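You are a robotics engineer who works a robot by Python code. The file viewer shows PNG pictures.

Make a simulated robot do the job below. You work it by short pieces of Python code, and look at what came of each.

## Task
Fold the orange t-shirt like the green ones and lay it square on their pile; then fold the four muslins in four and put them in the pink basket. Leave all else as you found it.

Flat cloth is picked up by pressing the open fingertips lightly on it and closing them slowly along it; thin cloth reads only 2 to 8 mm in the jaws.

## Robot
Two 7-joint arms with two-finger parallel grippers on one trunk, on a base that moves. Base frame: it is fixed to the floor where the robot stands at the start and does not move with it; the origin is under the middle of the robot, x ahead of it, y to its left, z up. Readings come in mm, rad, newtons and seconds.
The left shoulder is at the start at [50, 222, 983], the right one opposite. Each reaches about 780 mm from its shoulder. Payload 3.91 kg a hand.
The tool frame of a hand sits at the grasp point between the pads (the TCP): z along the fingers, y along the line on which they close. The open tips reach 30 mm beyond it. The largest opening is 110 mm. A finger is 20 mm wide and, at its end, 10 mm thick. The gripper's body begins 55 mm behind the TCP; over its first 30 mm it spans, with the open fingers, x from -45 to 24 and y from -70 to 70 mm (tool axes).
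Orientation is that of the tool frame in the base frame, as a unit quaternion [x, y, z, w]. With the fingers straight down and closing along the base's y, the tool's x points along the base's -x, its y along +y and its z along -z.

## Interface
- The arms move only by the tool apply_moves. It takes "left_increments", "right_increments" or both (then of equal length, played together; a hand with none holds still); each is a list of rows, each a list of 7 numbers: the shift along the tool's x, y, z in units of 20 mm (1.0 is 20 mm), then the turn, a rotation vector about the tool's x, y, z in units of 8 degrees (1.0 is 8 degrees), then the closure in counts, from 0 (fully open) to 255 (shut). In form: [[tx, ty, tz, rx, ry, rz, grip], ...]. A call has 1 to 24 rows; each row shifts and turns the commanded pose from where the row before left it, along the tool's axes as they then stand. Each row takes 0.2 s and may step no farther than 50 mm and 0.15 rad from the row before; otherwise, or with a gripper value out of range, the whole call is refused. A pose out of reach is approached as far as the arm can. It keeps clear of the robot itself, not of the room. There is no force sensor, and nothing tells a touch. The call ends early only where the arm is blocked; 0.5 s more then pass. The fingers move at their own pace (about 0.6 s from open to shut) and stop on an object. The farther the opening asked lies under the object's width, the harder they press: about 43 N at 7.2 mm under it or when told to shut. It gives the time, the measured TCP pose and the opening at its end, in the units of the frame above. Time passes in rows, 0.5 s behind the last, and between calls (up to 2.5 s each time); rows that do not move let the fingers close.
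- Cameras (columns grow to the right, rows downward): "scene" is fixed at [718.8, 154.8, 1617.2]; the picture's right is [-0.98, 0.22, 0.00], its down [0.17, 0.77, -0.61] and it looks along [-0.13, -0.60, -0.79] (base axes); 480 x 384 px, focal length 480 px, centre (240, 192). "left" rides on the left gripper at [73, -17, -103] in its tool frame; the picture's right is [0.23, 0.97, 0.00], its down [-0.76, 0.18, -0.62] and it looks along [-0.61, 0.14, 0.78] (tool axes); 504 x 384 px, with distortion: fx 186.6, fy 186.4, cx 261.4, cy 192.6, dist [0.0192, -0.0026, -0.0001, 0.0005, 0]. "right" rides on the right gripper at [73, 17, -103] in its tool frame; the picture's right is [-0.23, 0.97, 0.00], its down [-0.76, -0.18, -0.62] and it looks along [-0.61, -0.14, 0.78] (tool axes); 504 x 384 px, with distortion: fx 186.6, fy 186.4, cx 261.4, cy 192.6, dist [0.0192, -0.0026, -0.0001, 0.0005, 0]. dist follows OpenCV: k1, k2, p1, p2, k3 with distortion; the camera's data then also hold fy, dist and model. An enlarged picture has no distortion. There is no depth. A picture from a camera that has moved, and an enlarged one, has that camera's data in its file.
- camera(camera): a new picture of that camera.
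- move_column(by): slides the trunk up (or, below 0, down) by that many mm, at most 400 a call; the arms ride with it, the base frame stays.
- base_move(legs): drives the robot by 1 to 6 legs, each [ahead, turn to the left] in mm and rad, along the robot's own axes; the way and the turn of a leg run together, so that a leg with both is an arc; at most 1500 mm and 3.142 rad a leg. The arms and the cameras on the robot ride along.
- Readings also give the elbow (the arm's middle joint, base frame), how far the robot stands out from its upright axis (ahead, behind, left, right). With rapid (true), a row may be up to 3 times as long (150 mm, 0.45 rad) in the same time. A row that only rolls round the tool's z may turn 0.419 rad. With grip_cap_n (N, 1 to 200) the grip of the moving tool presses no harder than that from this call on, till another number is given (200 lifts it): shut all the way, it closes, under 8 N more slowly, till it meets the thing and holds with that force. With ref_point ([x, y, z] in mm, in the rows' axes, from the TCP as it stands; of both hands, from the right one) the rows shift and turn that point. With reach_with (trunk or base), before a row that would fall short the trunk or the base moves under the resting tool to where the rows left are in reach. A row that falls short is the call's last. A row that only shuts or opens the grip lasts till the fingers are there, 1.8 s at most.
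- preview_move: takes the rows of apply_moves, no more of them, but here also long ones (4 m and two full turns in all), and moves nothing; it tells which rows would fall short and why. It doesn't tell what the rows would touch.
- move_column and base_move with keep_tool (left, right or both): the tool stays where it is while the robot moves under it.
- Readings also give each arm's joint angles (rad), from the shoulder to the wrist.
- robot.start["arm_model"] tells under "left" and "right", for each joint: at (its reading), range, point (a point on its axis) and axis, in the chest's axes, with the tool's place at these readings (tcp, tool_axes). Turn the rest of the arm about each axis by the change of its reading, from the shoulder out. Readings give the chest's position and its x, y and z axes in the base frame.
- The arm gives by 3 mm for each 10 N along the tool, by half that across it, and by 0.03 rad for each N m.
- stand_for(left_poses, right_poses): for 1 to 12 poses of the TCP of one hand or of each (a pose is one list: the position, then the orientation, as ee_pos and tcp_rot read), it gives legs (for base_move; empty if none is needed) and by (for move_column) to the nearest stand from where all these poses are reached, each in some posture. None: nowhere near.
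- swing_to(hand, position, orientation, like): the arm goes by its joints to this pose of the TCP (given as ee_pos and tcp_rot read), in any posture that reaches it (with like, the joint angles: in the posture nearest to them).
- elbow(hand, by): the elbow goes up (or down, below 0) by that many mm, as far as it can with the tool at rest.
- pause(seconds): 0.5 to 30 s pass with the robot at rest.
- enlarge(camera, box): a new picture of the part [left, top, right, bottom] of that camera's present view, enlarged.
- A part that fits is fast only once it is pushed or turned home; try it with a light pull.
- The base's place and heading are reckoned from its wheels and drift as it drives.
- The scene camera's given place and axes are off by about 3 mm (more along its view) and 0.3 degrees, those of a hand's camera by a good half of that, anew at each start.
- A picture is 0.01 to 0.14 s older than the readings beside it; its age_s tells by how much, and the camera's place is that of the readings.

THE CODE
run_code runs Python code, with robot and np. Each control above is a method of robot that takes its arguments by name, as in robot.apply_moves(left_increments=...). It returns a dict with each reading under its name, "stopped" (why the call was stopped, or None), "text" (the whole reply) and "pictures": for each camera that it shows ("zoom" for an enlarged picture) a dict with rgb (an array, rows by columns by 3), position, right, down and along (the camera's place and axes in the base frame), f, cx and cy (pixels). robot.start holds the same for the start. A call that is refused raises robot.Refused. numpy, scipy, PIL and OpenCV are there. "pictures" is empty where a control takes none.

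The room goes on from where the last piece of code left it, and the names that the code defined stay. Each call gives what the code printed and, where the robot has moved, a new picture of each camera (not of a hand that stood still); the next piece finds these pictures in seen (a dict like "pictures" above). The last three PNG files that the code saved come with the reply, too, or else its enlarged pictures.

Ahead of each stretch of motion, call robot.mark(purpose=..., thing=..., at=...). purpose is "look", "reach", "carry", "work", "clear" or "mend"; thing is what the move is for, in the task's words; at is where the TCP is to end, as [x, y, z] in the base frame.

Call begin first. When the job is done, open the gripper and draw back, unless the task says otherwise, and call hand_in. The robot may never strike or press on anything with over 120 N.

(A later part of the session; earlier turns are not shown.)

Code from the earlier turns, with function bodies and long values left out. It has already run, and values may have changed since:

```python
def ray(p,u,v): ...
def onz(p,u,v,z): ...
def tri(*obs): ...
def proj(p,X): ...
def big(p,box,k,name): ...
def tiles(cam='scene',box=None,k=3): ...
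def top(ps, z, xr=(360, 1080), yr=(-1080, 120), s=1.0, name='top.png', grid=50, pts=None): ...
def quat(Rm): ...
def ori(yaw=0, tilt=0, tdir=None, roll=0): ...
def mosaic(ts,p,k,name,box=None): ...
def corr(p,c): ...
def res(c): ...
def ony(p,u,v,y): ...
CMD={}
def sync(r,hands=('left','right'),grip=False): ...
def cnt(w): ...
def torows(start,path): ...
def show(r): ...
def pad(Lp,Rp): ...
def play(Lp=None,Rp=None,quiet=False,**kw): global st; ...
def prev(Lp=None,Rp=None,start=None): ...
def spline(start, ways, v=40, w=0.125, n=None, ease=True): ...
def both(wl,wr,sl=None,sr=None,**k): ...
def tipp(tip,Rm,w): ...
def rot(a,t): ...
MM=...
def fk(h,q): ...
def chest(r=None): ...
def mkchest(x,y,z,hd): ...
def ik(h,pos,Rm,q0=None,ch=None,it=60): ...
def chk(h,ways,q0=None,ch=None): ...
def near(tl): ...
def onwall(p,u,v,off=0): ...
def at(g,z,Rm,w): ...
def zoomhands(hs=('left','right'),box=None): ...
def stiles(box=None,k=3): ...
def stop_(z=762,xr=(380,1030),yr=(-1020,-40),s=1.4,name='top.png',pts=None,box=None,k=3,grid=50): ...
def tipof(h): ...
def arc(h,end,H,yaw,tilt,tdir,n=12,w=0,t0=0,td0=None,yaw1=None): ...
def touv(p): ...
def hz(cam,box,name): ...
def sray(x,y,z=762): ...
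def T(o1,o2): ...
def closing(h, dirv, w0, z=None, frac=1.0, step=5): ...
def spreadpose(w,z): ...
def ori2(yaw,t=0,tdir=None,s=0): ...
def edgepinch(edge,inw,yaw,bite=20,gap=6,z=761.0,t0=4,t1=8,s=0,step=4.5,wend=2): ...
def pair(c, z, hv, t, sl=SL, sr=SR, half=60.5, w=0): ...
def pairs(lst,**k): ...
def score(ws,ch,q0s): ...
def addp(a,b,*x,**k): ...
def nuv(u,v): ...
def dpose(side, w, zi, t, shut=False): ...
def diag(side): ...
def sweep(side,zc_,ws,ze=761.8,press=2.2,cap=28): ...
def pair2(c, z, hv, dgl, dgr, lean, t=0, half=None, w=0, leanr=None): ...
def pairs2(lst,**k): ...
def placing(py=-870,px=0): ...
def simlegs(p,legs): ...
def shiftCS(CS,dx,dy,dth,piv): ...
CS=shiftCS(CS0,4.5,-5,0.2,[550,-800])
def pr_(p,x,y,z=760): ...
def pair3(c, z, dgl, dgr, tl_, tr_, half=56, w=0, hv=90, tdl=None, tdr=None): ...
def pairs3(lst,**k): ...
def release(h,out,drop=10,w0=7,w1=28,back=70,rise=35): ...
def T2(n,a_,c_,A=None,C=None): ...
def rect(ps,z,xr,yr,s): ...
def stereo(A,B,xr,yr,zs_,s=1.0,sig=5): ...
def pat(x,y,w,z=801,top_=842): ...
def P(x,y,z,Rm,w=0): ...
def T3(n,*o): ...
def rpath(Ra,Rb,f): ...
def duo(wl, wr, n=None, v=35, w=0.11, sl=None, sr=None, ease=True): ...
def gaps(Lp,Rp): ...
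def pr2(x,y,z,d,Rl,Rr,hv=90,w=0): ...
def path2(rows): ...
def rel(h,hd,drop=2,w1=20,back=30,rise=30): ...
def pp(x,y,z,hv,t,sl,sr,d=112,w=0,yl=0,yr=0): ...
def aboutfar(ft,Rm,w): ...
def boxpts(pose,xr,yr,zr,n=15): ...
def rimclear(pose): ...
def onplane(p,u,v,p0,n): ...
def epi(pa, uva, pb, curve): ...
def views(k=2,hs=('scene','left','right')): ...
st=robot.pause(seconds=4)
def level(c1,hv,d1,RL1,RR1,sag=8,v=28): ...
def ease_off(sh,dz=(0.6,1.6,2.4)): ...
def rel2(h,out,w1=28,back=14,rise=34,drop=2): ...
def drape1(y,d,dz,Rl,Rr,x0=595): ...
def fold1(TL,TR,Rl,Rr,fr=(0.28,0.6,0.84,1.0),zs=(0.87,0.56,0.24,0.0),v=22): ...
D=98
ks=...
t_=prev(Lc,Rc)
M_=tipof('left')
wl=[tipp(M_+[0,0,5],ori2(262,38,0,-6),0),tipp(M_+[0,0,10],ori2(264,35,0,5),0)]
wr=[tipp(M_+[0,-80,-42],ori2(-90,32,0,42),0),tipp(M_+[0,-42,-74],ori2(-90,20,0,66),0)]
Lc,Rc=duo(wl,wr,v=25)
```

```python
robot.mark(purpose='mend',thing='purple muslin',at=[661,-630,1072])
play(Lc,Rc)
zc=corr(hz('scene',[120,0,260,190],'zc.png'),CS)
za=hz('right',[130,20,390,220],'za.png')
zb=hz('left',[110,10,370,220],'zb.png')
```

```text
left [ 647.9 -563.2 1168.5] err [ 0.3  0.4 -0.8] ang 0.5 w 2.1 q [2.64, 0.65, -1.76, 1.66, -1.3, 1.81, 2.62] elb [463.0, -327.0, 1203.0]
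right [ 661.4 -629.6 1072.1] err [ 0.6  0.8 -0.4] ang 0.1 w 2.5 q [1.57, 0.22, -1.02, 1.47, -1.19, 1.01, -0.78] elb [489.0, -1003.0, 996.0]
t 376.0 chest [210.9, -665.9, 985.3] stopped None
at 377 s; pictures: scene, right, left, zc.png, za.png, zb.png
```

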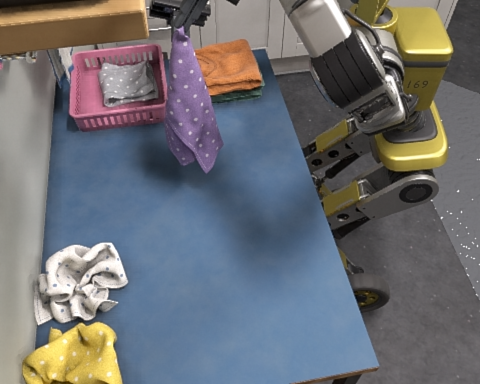

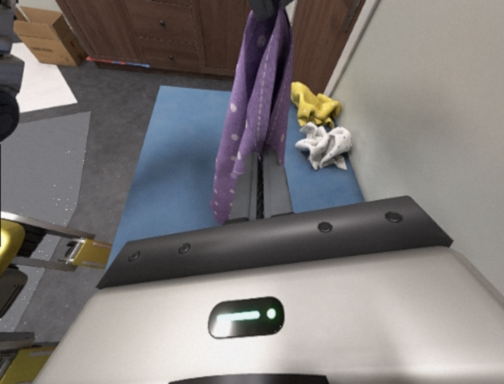

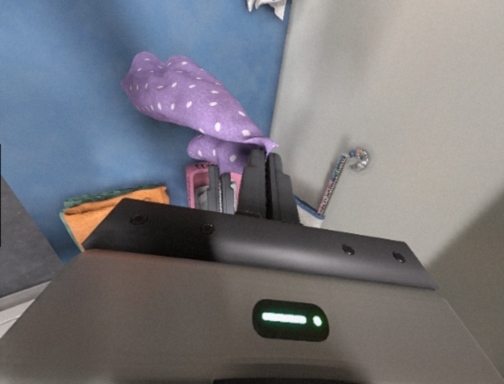

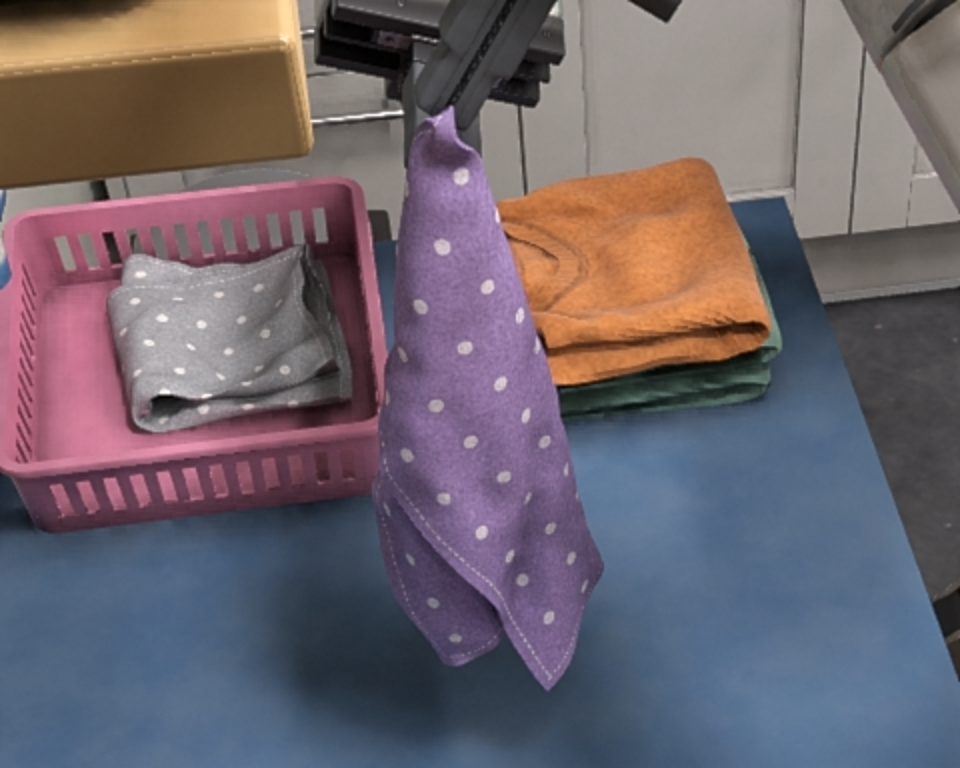

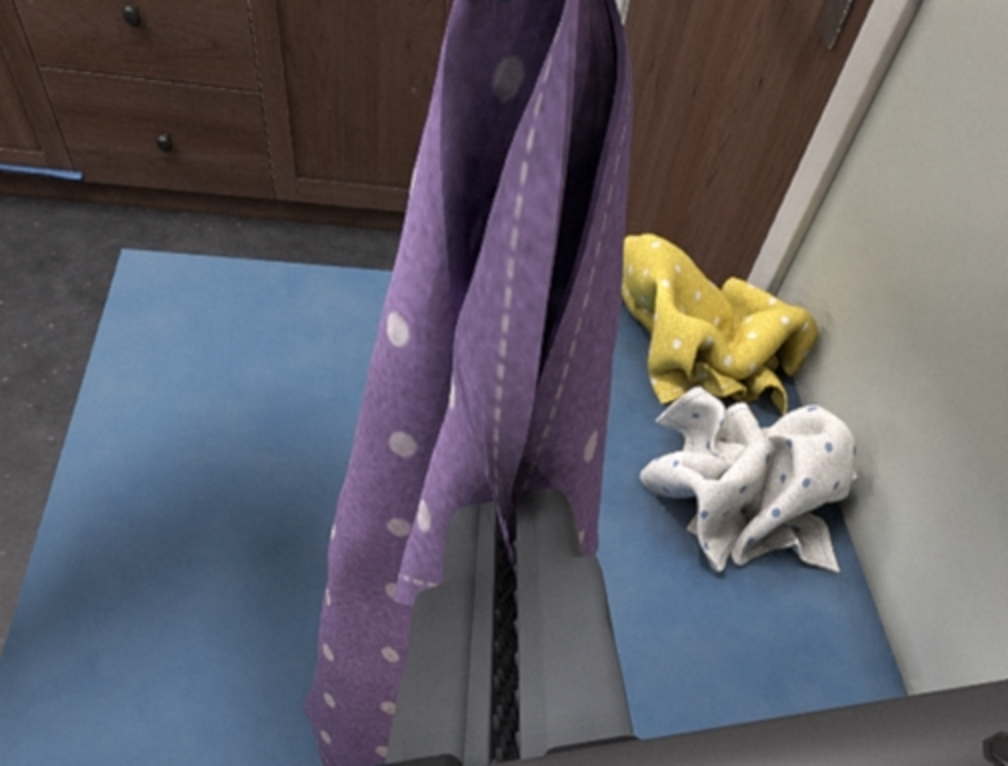

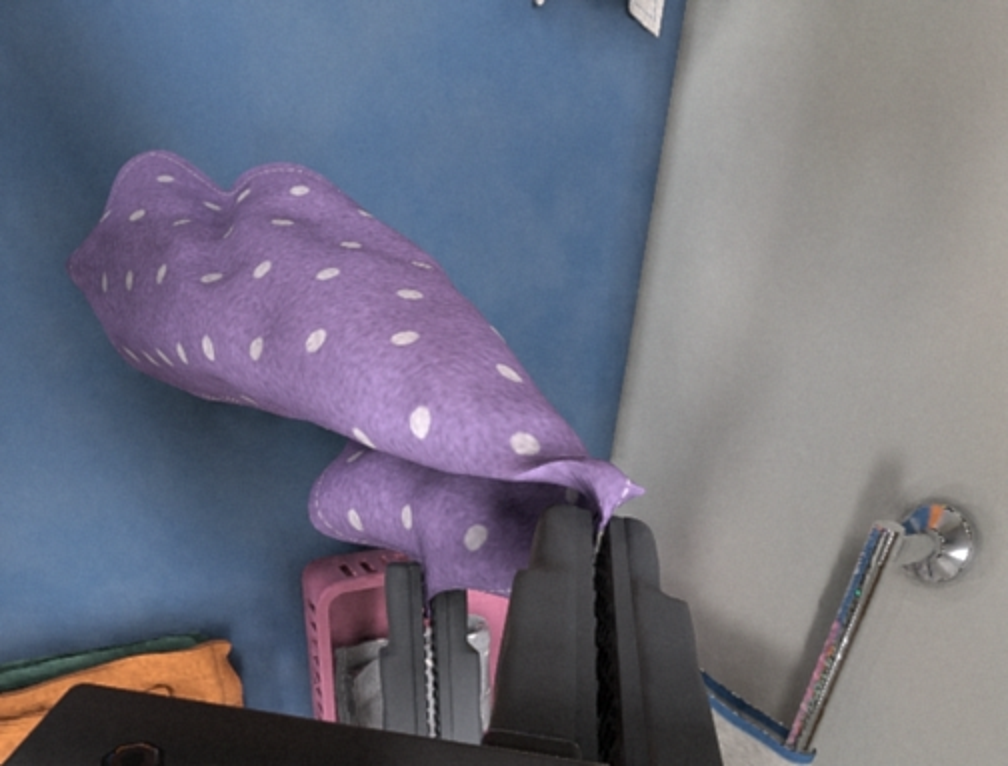

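```python
robot.mark(purpose='mend',thing='purple muslin',at=[665,-655,1085])
t0=tipof('right');Rr=CMD['right'][1]
Rn=ori2(-90,8,0,74)
Rp=[tipp(t0+[2,2,-2],Rr,14)]+spline(tipp(t0+[2,2,-2],Rr,14),[tipp(t0+[3,-8,2],rpath(Rr,Rn,0.3),32),tipp(t0+[4,-24,14],Rn,44)],v=14)
t_=prev(None,Rp);print(len(Rp),t_)
if 'short' not in t_:
    play(None,Rp)
    zc=corr(hz('scene',[120,0,260,190],'zc.png'),CS)
    za=hz('right',[130,0,390,200],'za.png')
    zb=hz('left',[110,10,370,220],'zb.png')
```

```text
5 every row is in reach
left [ 647.9 -563.2 1168.4] err [ 0.3  0.4 -0.9] ang 0.5 w 2.1 q [2.64, 0.65, -1.76, 1.66, -1.3, 1.81, 2.62] elb [463.0, -326.0, 1202.0]
right [ 668.  -655.1 1082.4] err [ 0.2  0.7 -0.8] ang 0.1 w 43.5 q [1.5, 0.22, -0.94, 1.38, -1.03, 1.08, -0.78] elb [487.0, -1007.0, 977.0]
t 377.9 chest [210.9, -666.0, 985.3] stopped None
at 378 s; pictures: scene, right, zc.png, za.png, zb.png
```

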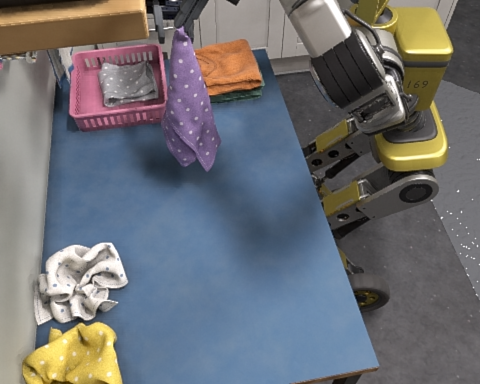

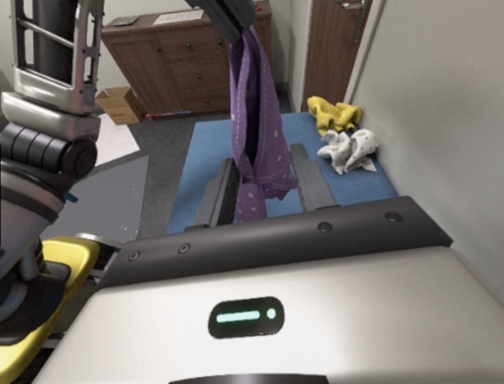

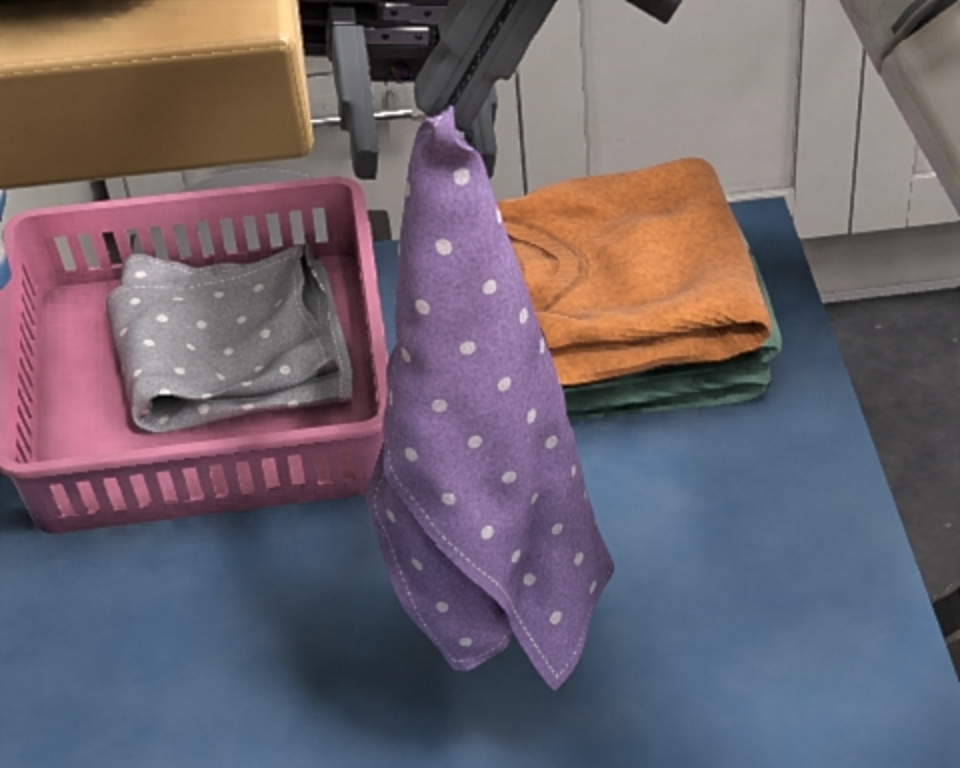

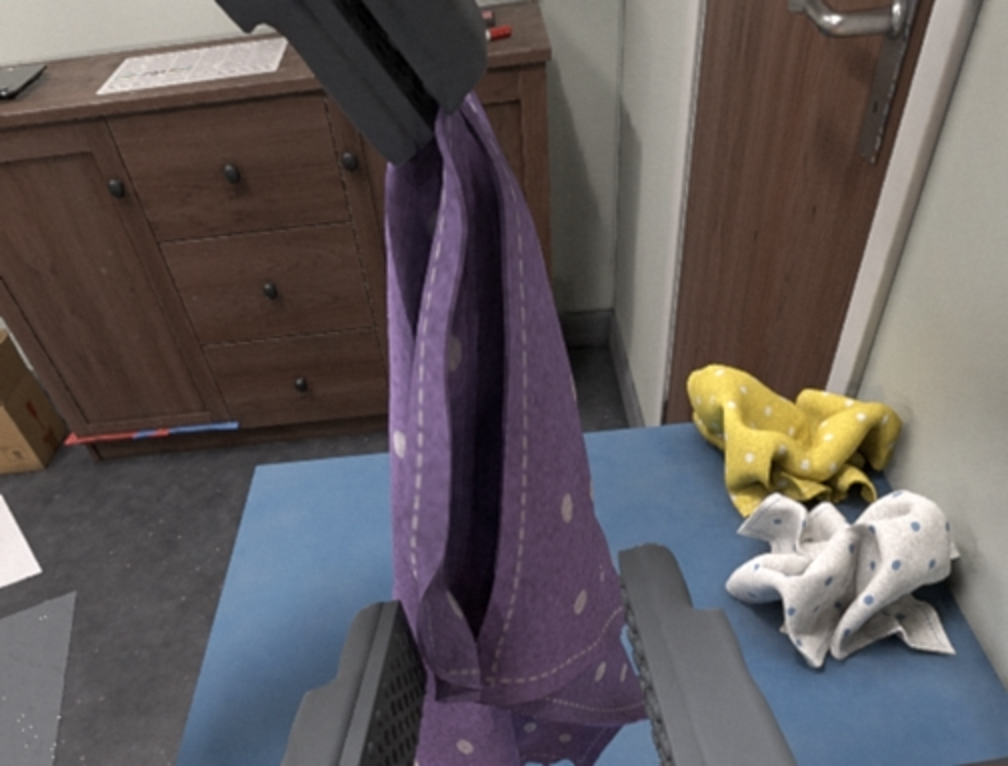

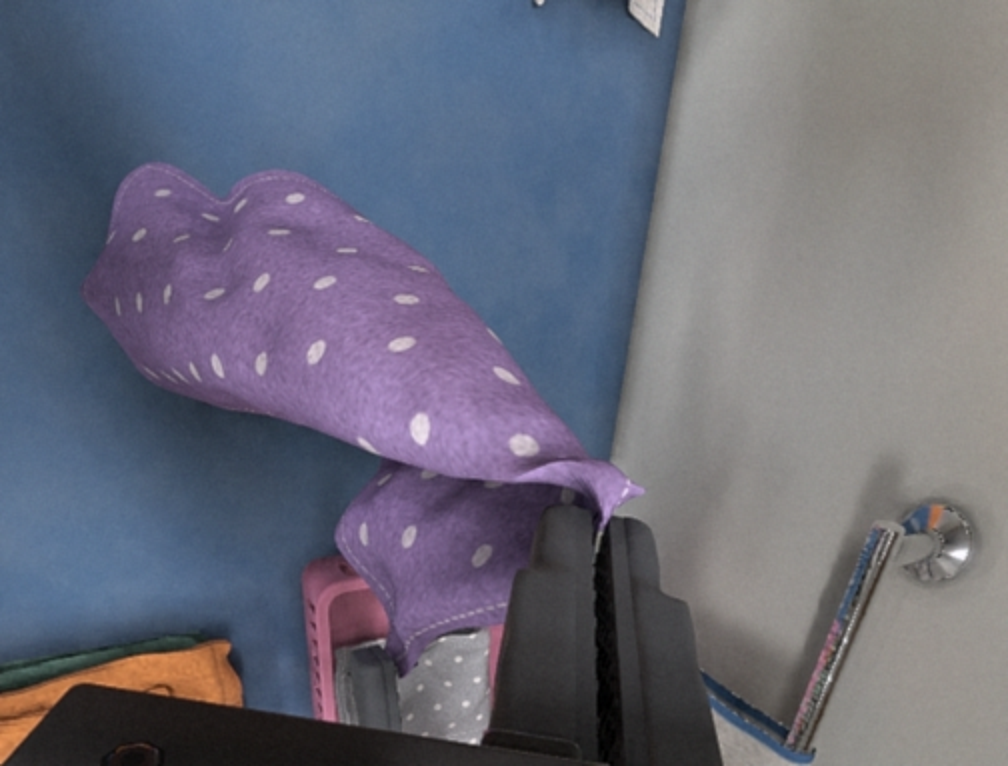

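```python
za2=hz('right',[215,130,315,210],'za2.png')
zb2=hz('left',[170,110,280,200],'zb2.png')
print(za2['position'],zb2['position'])
```

```text
[ 671.2 -734.  1182.7] [ 576.6 -498.  1251. ]
at 378 s; pictures: za2.png, zb2.png
```

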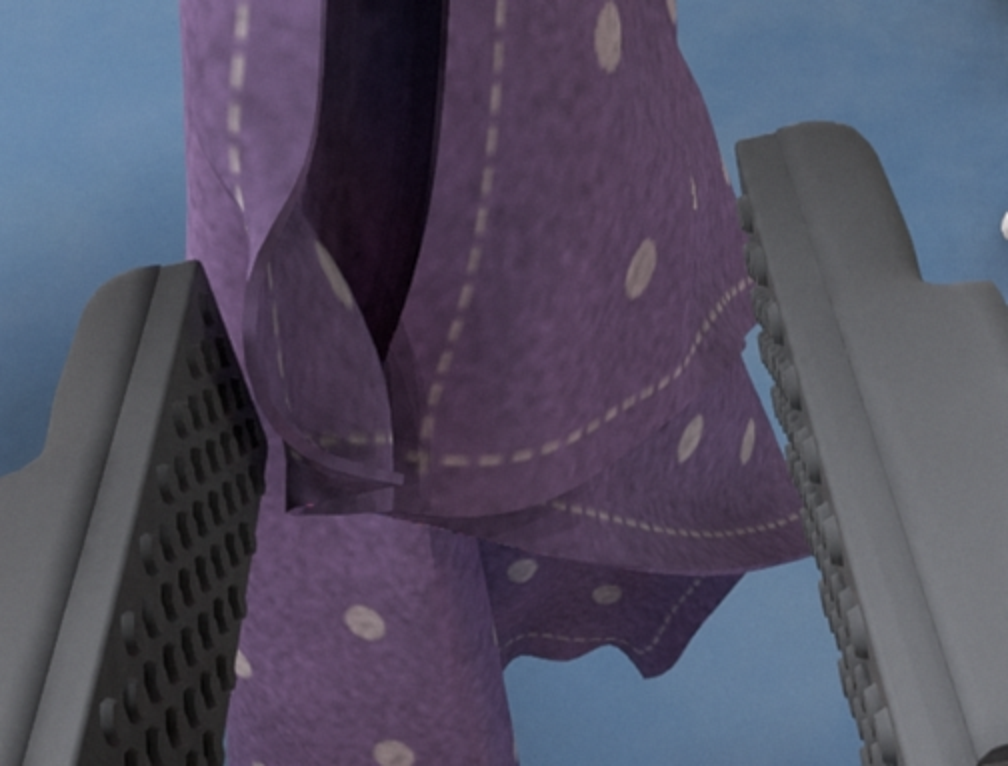

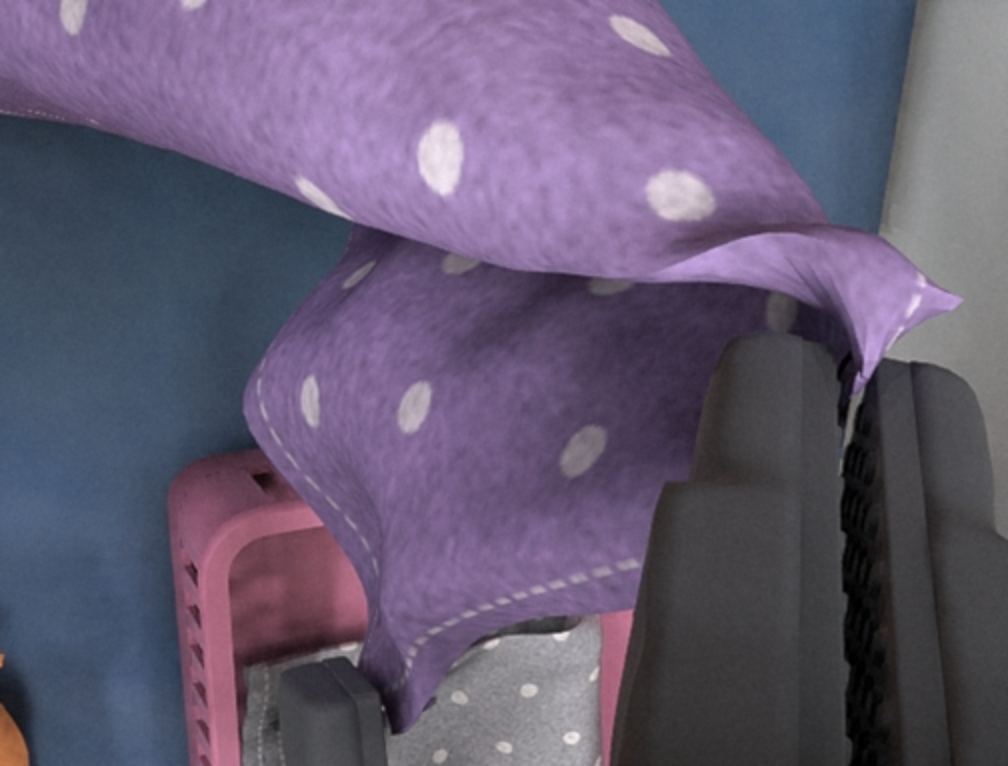

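```python
Mt=tipof('left');print(Mt)
def onsph(p,u,v,c,r):
    o,d=ray(p,u/2,v/2);d=d/np.linalg.norm(d);b=(o-c)@d;q=b*b-((o-c)@(o-c)-r*r)
    return [np.round(o+d*(-b+s*np.sqrt(max(q,0))),1) for s in (-1,1)],round(float(np.sqrt(((o-c)@(o-c))-b*b)),1)
for uv in [(402,480),(287,512),(320,440)]:
    T3('C1',(zb2,(398,735)),(za2,uv))
T3('stitch corner',(zb2,(400,690)),(za2,(300,440)))
T3('side bend',(zb2,(245,400)),(za2,(235,690)))
for r in (110,120,130,140): print(r,onsph(za2,422,458,Mt,r))
print('dots',[onsph(za2,640,268,Mt,r) for r in (110,120,130)])
for uv in [(608,35),(640,268),(497,30),(460,330),(660,390)]:
    o,d=ray(za2,uv[0]/2,uv[1]/2);print(uv,[np.round(o+d*(y-o[1])/d[1]) for y in (-600,-585,-570)])
```

```text
[ 665. -561. 1145.]
C1 [ 659.1 -640.6 1068.3] [3.6, 3.6]
C1 [ 654.  -641.  1068.8] [1.2, 1.2]
C1 [ 655.  -637.8 1072.3] [1.3, 1.3]
stitch corner [ 654.8 -633.2 1068.5] [0.9, 0.9]
side bend [ 646.1 -615.3 1010.8] [9.9, 9.9]
110 ([array([ 665.7, -658.2, 1093.5]), array([ 663.5, -627.6, 1057.4])], 107.4)
120 ([array([ 667.1, -677.5, 1116.2]), array([ 662.2, -608.3, 1034.7])], 107.4)
130 ([array([ 668.1, -690.2, 1131.2]), array([ 661.2, -595.5, 1019.7])], 107.4)
140 ([array([ 668.8, -700.9, 1143.8]), array([ 660.5, -584.8, 1007.1])], 107.4)
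dots [([array([ 679.1, -666.3, 1116.4]), array([ 688.1, -589.5, 1041.3])], 95.9), ([array([ 677.6, -679.3, 1129.1]), array([ 689.6, -576.5, 1028.6])], 95.9), ([array([ 676.3, -690.4, 1140. ]), array([ 690.9, -565.4, 1017.7])], 95.9)]
(608, 35) [array([ 684., -600., 1081.]), array([ 685., -585., 1069.]), array([ 687., -570., 1058.])]
(640, 268) [array([ 687., -600., 1052.]), array([ 689., -585., 1037.]), array([ 690., -570., 1022.])]
(497, 30) [array([ 674., -600., 1082.]), array([ 674., -585., 1071.]), array([ 675., -570., 1060.])]
(460, 330) [array([ 668., -600., 1045.]), array([ 667., -585., 1030.]), array([ 667., -570., 1014.])]
(660, 390) [array([ 689., -600., 1033.]), array([ 691., -585., 1016.]), array([ 693., -570.,  999.])]
at 378 s; pictures: none, as the robot has not moved
```

```python
robot.mark(purpose='mend',thing='purple muslin',at=[637,-634,1046])
Rp=spline(CMD['right'],[tipp([664,-622,1056],ori2(-108,4,0,76),43),tipp([657,-612,1042],ori2(-128,0,0,78),42)],v=14,w=0.1)
t_=prev(None,Rp);print(len(Rp),t_)
if 'short' not in t_:
    play(None,Rp)
    za3=hz('right',[180,60,360,210],'za3.png')
    zb3=hz('left',[160,100,290,210],'zb3.png')
    zc=corr(hz('scene',[120,0,260,190],'zc.png'),CS)
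```

```text
8 every row is in reach
left [ 647.9 -563.3 1168.4] err [ 0.3  0.3 -0.9] ang 0.5 w 2.1 q [2.64, 0.64, -1.76, 1.65, -1.3, 1.81, 2.62] elb [463.0, -327.0, 1201.0]
right [ 639.2 -634.3 1048.4] err [0.3 0.8 0.2] ang 0.3 w 42.1 q [1.61, 0.39, -1.24, 2.0, -2.21, 0.72, 0.8] elb [466.0, -1049.0, 1000.0]
t 380.5 chest [210.9, -666.0, 983.7] stopped None
at 381 s; pictures: scene, right, za3.png, zb3.png, zc.png
```

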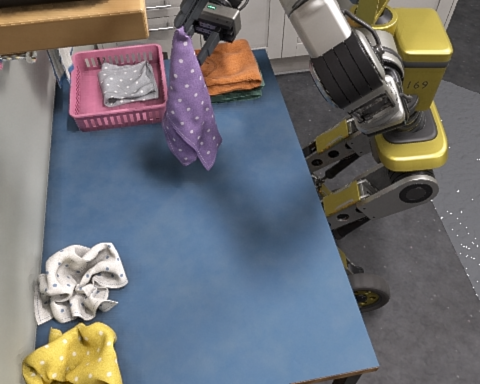

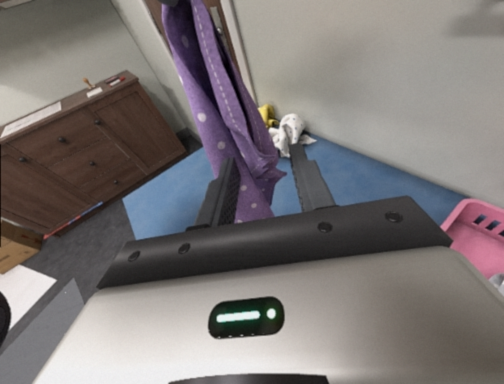

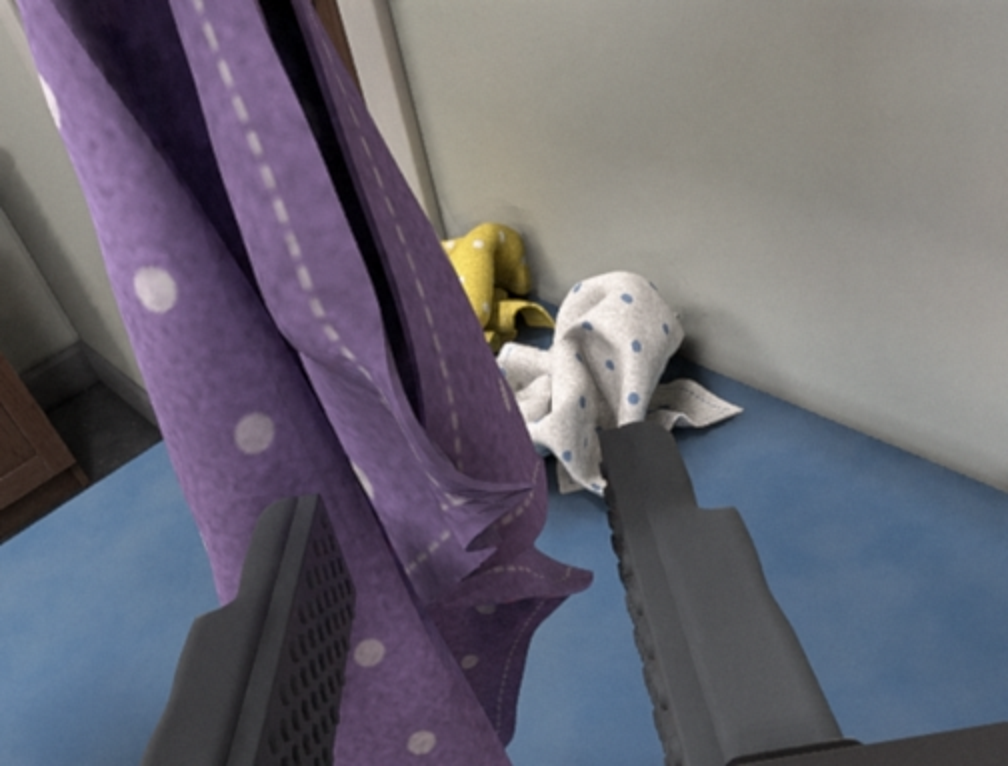

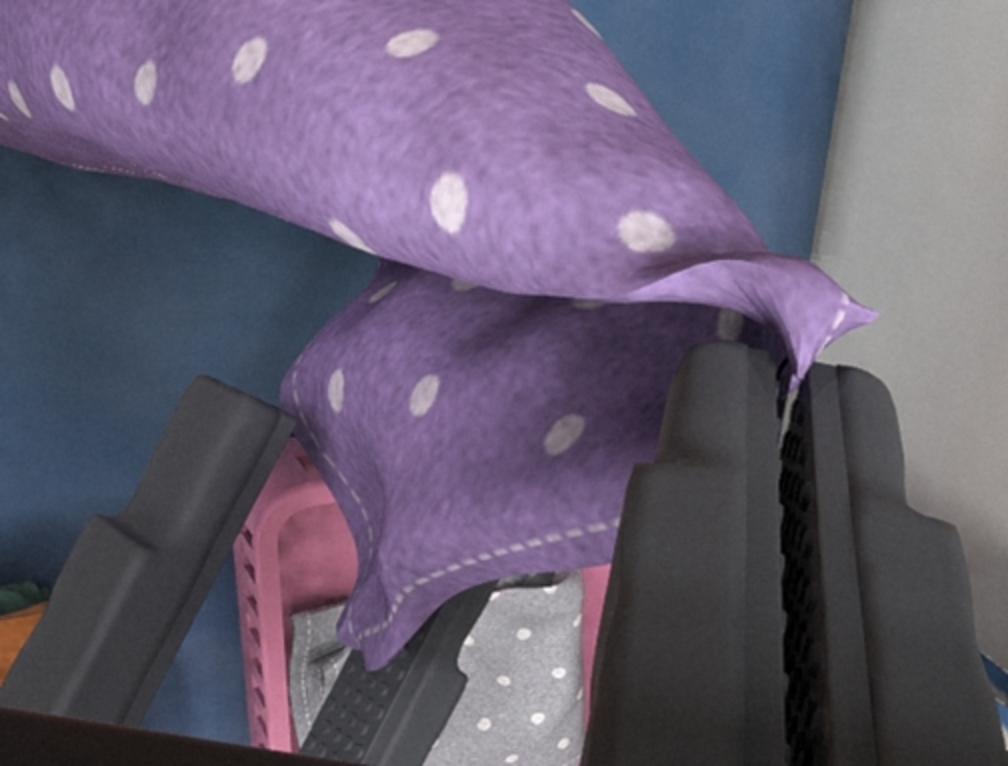

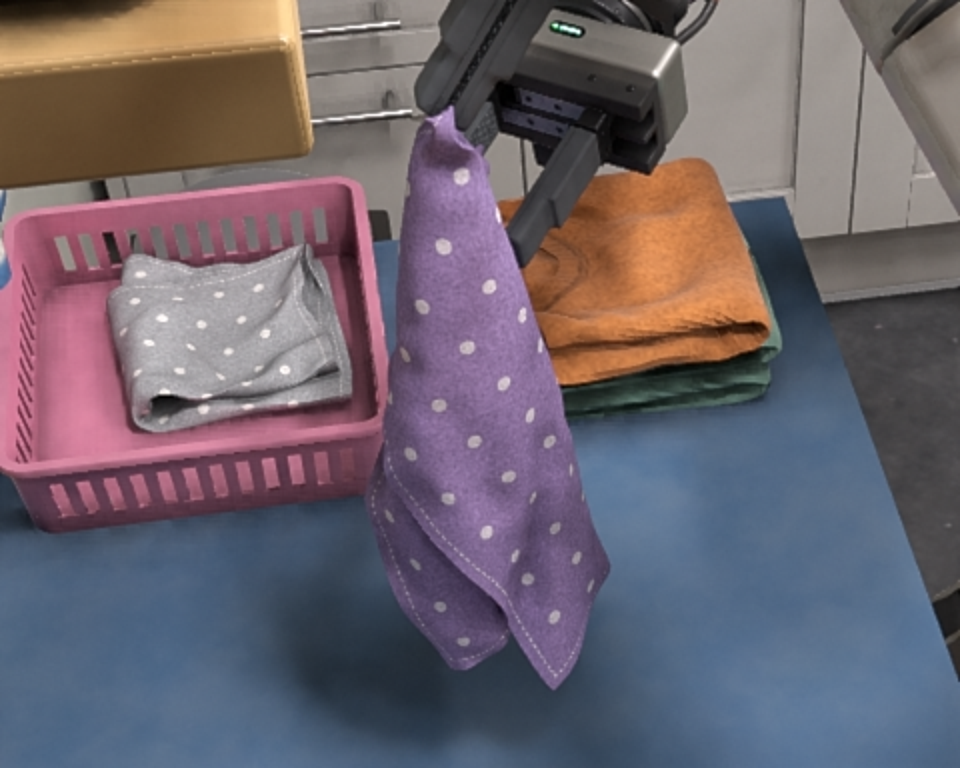

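```python
za4=hz('right',[235,125,315,190],'za4.png')
cur=[(330,60),(360,140),(395,225),(420,300),(440,360),(455,430),(460,470),(462,540)]
for uv in [(497,30),(482,230),(460,330),(435,400),(422,458)]:
    X,e,q=epi(za2,uv,za3,cur);print('loose',uv,np.round(X),round(e,1),np.round(q),round(np.linalg.norm(X-Mt)))
T3('dot',(za2,(640,268)),(za3,(505,390)))
cur2=[(470,540),(500,521),(535,487),(540,460)]
for uv in [(480,460),(570,440),(660,390)]:
    X,e,q=epi(za2,uv,za3,cur2);print('side',uv,np.round(X),round(e,1),np.round(q),round(np.linalg.norm(X-Mt)))
T3('C1',(zb3,(372,668)),(za3,(532,486)))
T3('C1b',(zb3,(338,632)),(za3,(470,548)))
curT=[(200,0),(240,110),(290,240),(315,310),(350,355),(372,380)]
for uv in [(615,523),(520,545),(430,575),(400,600)]:
    X,e,q=epi(zb3,uv,za3,curT);print('top',uv,np.round(X),round(e,1),np.round(q),round(np.linalg.norm(X-Mt)))
```

```text
loose (497, 30) [ 674. -588. 1074.] 0.1 [400. 240.] 77
loose (482, 230) [ 671. -595. 1055.] 0.1 [443. 374.] 97
loose (460, 330) [ 668. -599. 1044.] 0.0 [457. 446.] 108
loose (435, 400) [ 664. -601. 1036.] 0.0 [461. 502.] 116
loose (422, 458) [ 662. -602. 1029.] 0.6 [462. 540.] 123
dot [ 688.6 -585.7 1037.2] [0.3, 0.3]
side (480, 460) [ 669. -614. 1040.] 0.0 [526. 496.] 117
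side (570, 440) [ 679. -601. 1027.] 0.1 [530. 492.] 125
side (660, 390) [ 691. -589. 1020.] 0.1 [540. 461.] 130
C1 [ 649.6 -640.  1067.1] [2.1, 2.1]
C1b [ 644.2 -634.5 1060.2] [0.1, 0.1]
top (615, 523) [ 661. -587. 1114.] 3.9 [200.   0.] 41
top (520, 545) [ 655. -594. 1107.] 0.1 [222.  61.] 51
top (430, 575) [ 649. -607. 1090.] 0.0 [296. 258.] 74
top (400, 600) [ 646. -614. 1084.] 0.0 [327. 326.] 83
at 381 s; pictures: za4.png
```

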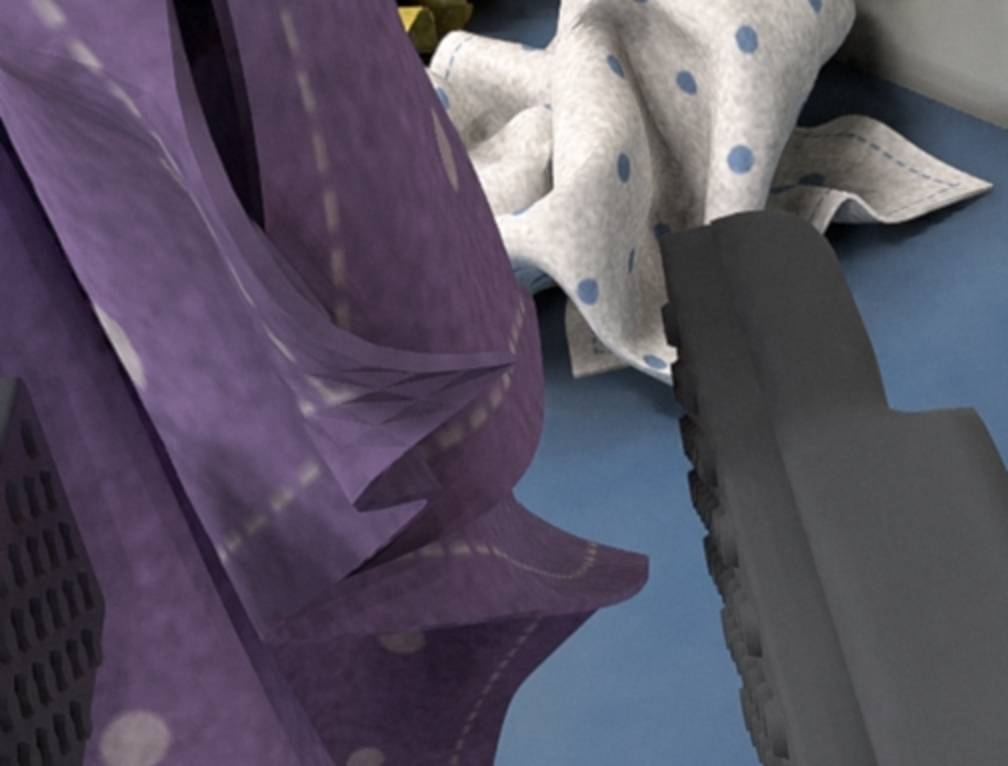

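```python
robot.mark(purpose='mend',thing='purple muslin',at=[648,-640,1077])
Rg=ori2(-90,6,0,55)
Rp=spline(CMD['right'],[tipp([652,-618,1050],ori2(-108,2,0,68),36),tipp([648,-617,1060],Rg,26)],v=14,w=0.11)
t_=prev(None,Rp);print(len(Rp),t_)
if 'short' not in t_:
    play(None,Rp)
    za3=hz('right',[180,60,360,210],'za3.png')
    zb3=hz('left',[160,100,290,210],'zb3.png')
```

```text
9 every row is in reach
left [ 648.  -563.2 1168.3] err [ 0.4  0.4 -1. ] ang 0.5 w 2.1 q [2.64, 0.64, -1.76, 1.65, -1.3, 1.81, 2.62] elb [463.0, -327.0, 1201.0]
right [ 646.3 -640.1 1076.1] err [ 0.1  1.5 -1. ] ang 0.4 w 26.8 q [1.75, 0.2, -1.12, 1.36, -1.05, 1.21, -0.59] elb [485.0, -998.0, 1044.0]
t 382.7 chest [211.0, -665.9, 983.5] stopped None
at 383 s; pictures: scene, right, za3.png, zb3.png
```

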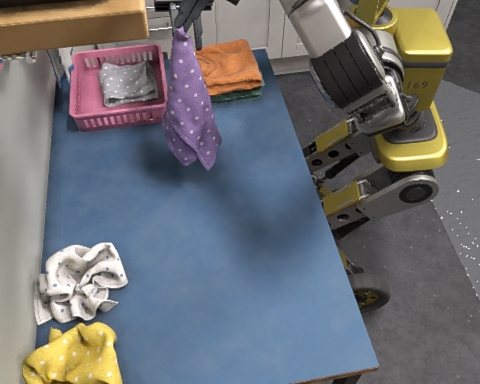

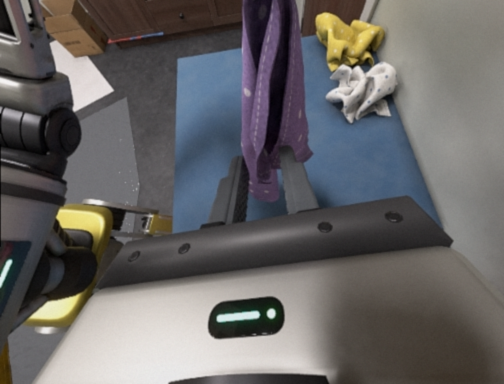

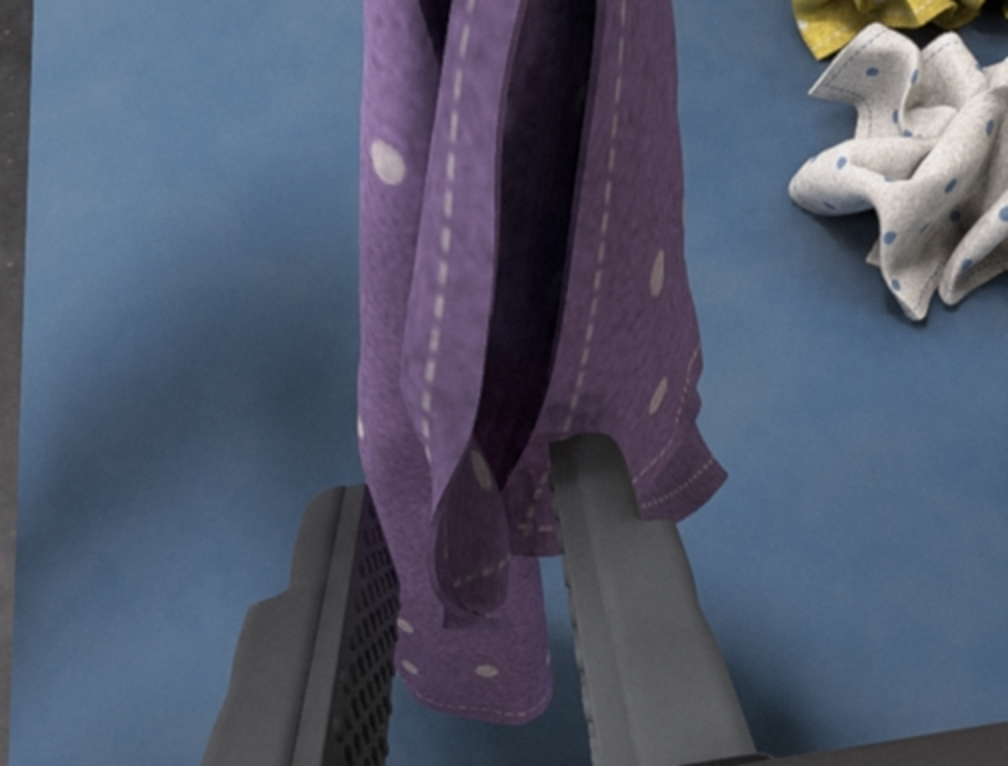

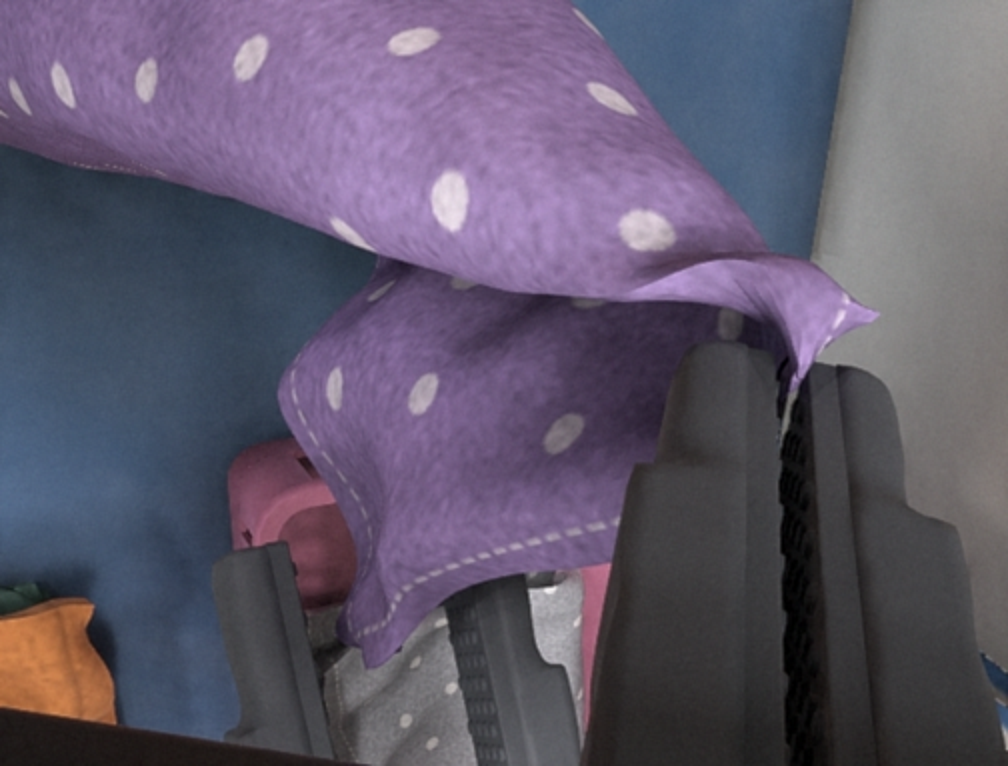

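```python
robot.mark(purpose='mend',thing='purple muslin',at=[675,-630,1195])
t1=np.array([647,-615,1059.])
Rp=[tipp(t1,Rg,14),tipp(t1,Rg,0),tipp(t1,Rg,0)]
play(None,Rp)
print('d',np.linalg.norm(tipof('left')-tipof('right')))
if st['right_grip_width']>0.8:
    wl=[tipp([672,-552,1140],ori2(264,33,0,-12),0),tipp([682,-535,1128],ori2(264,30,0,-32),0),tipp([688,-548,1102],ori2(264,25,0,-52),0)]
    wr=[tipp([664,-640,1100],ori2(-90,18,0,40),0),tipp([680,-632,1146],ori2(-90,28,0,24),0),tipp([688,-612,1175],ori2(-90,36,0,10),0)]
    Lc,Rc=duo(wl,wr,v=25);t_=prev(Lc,Rc);print(len(Lc),gaps(Lc,Rc),t_)
zoomhands(('right',))
```

```text
left [ 648.  -563.2 1168.3] err [ 0.4  0.4 -1. ] ang 0.5 w 2.1 q [2.64, 0.64, -1.76, 1.65, -1.3, 1.81, 2.62] elb [463.0, -327.0, 1201.0]
right [ 645.3 -638.1 1075.6] err [ 0.1  1.5 -0.5] ang 0.4 w 1.9 q [1.75, 0.2, -1.12, 1.37, -1.05, 1.2, -0.58] elb [485.0, -997.0, 1044.0]
t 383.4 chest [210.9, -665.9, 983.5] stopped None
d 103.1309846748299
11 [101, 100, 99, 96, 96, 98, 99, 98, 97, 97, 97] every row is in reach
at 383 s; pictures: scene, right, hands.png
```

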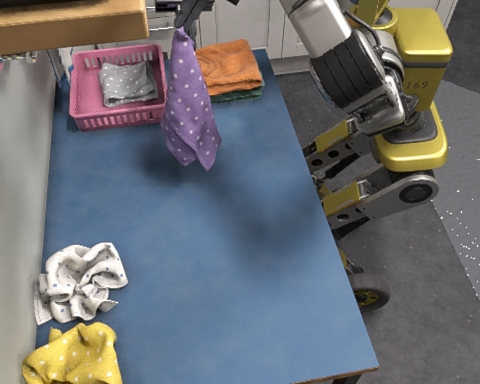

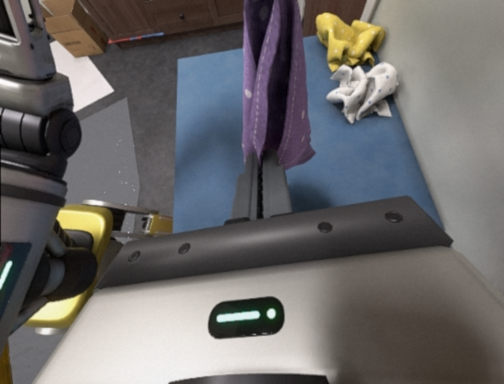

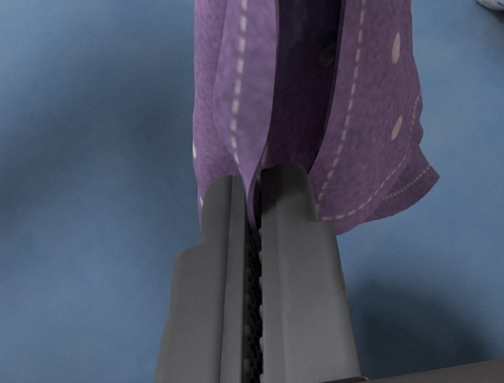

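```python
Rl=wl[-1][1];tl=np.array([688,-548,1102.]);zl=Rl[:,2]
relL=[tipp(tl,Rl,14),tipp(tl-zl*3,Rl,30)]
relL+=spline(relL[-1],[tipp(tl-zl*22,Rl,36),tipp([655,-495,1095],ori2(250,30,0,-52),44)],v=22)
t_=prev(Lc+relL,Rc+[Rc[-1]]*len(relL));print(t_)
if 'short' not in t_:
    play(Lc+relL,Rc+[Rc[-1]]*len(relL));V=views()
```

```text
every row is in reach
left [ 653.4 -472.3 1113.2] err [ 0.6  0.5 -1.8] ang 0.4 w 43.8 q [2.26, 1.25, -1.55, 1.59, -0.72, 1.58, 1.85] elb [453.0, -209.0, 1057.0]
right [ 670.4 -616.  1198.2] err [-0.2  1.2 -0.7] ang 0.2 w 1.9 q [2.38, -0.25, -1.35, 0.72, -1.38, 1.59, -0.73] elb [419.0, -845.0, 1193.0]
t 387.8 chest [210.9, -665.9, 983.5] stopped None
at 389 s; pictures: scene, right, left, scene.png, left.png, right.png
```

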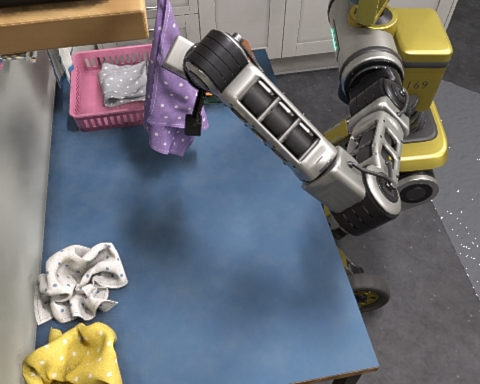

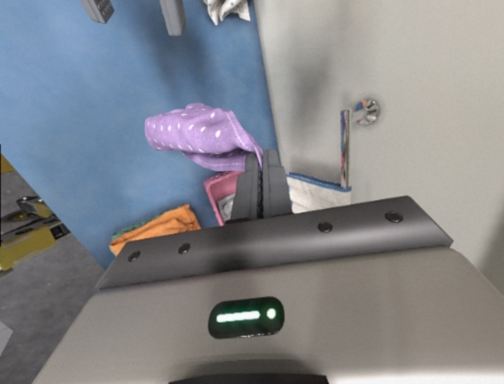

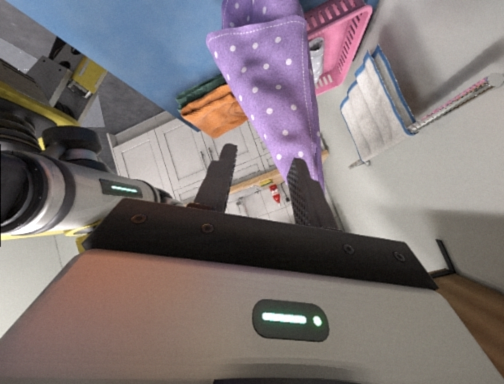

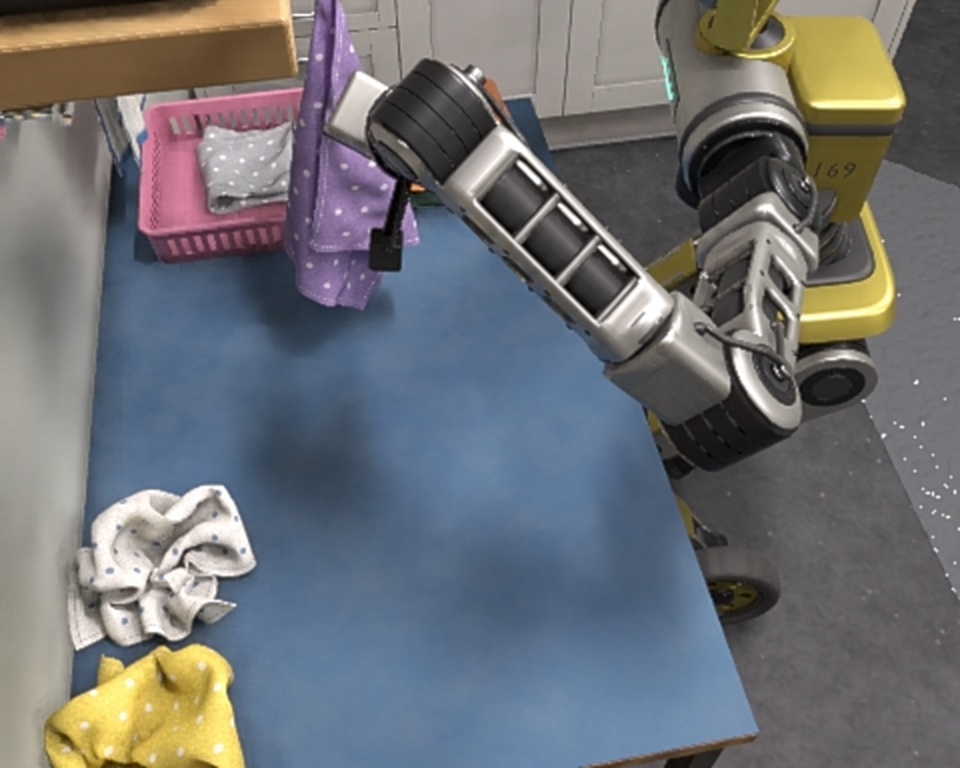

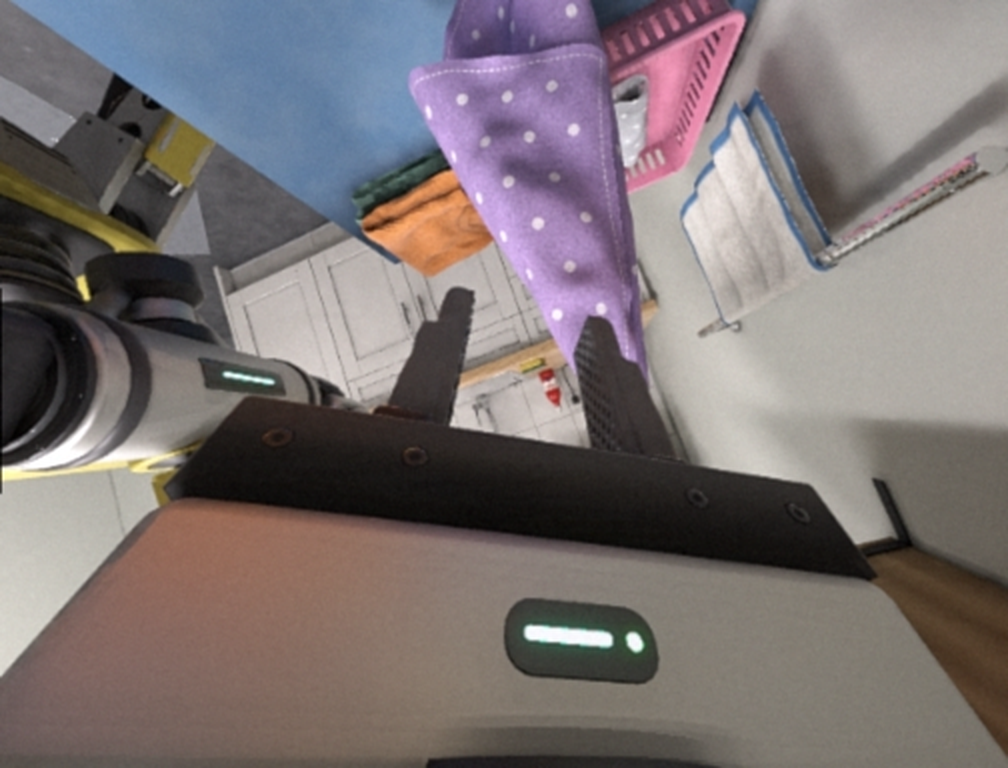

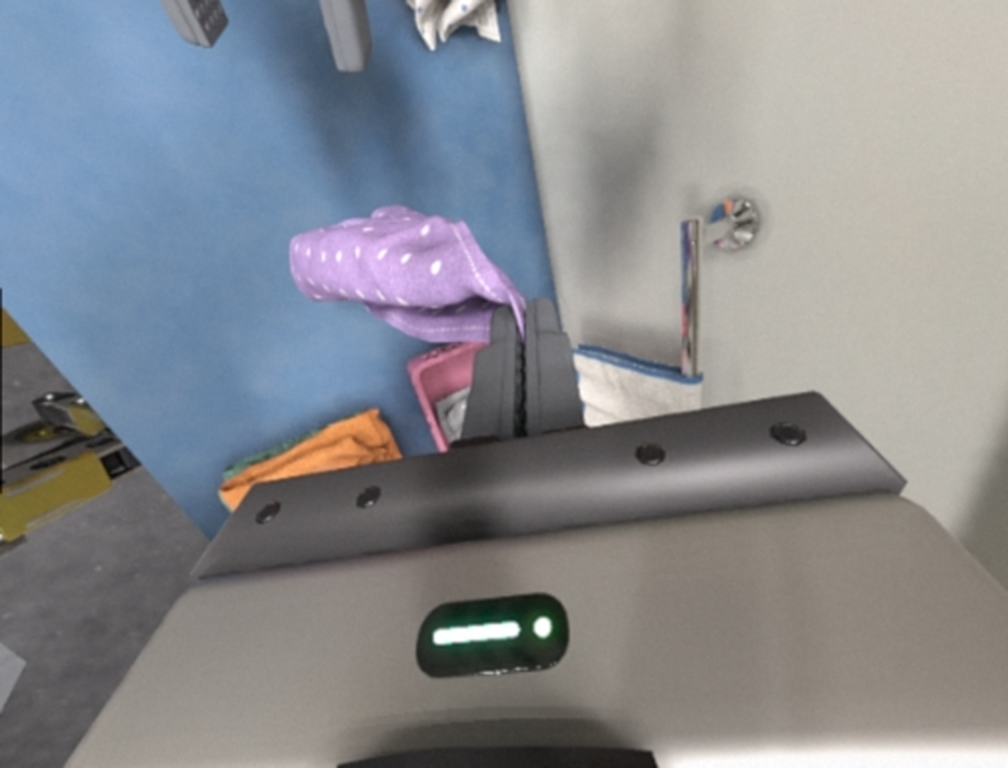

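```python
zc=corr(hz('scene',[125,60,235,165],'zc.png'),CS)
zb=hz('left',[190,0,340,115],'zb.png')
za=hz('right',[130,85,280,200],'za.png')
```

```text
at 392 s; pictures: zc.png, zb.png, za.png
```

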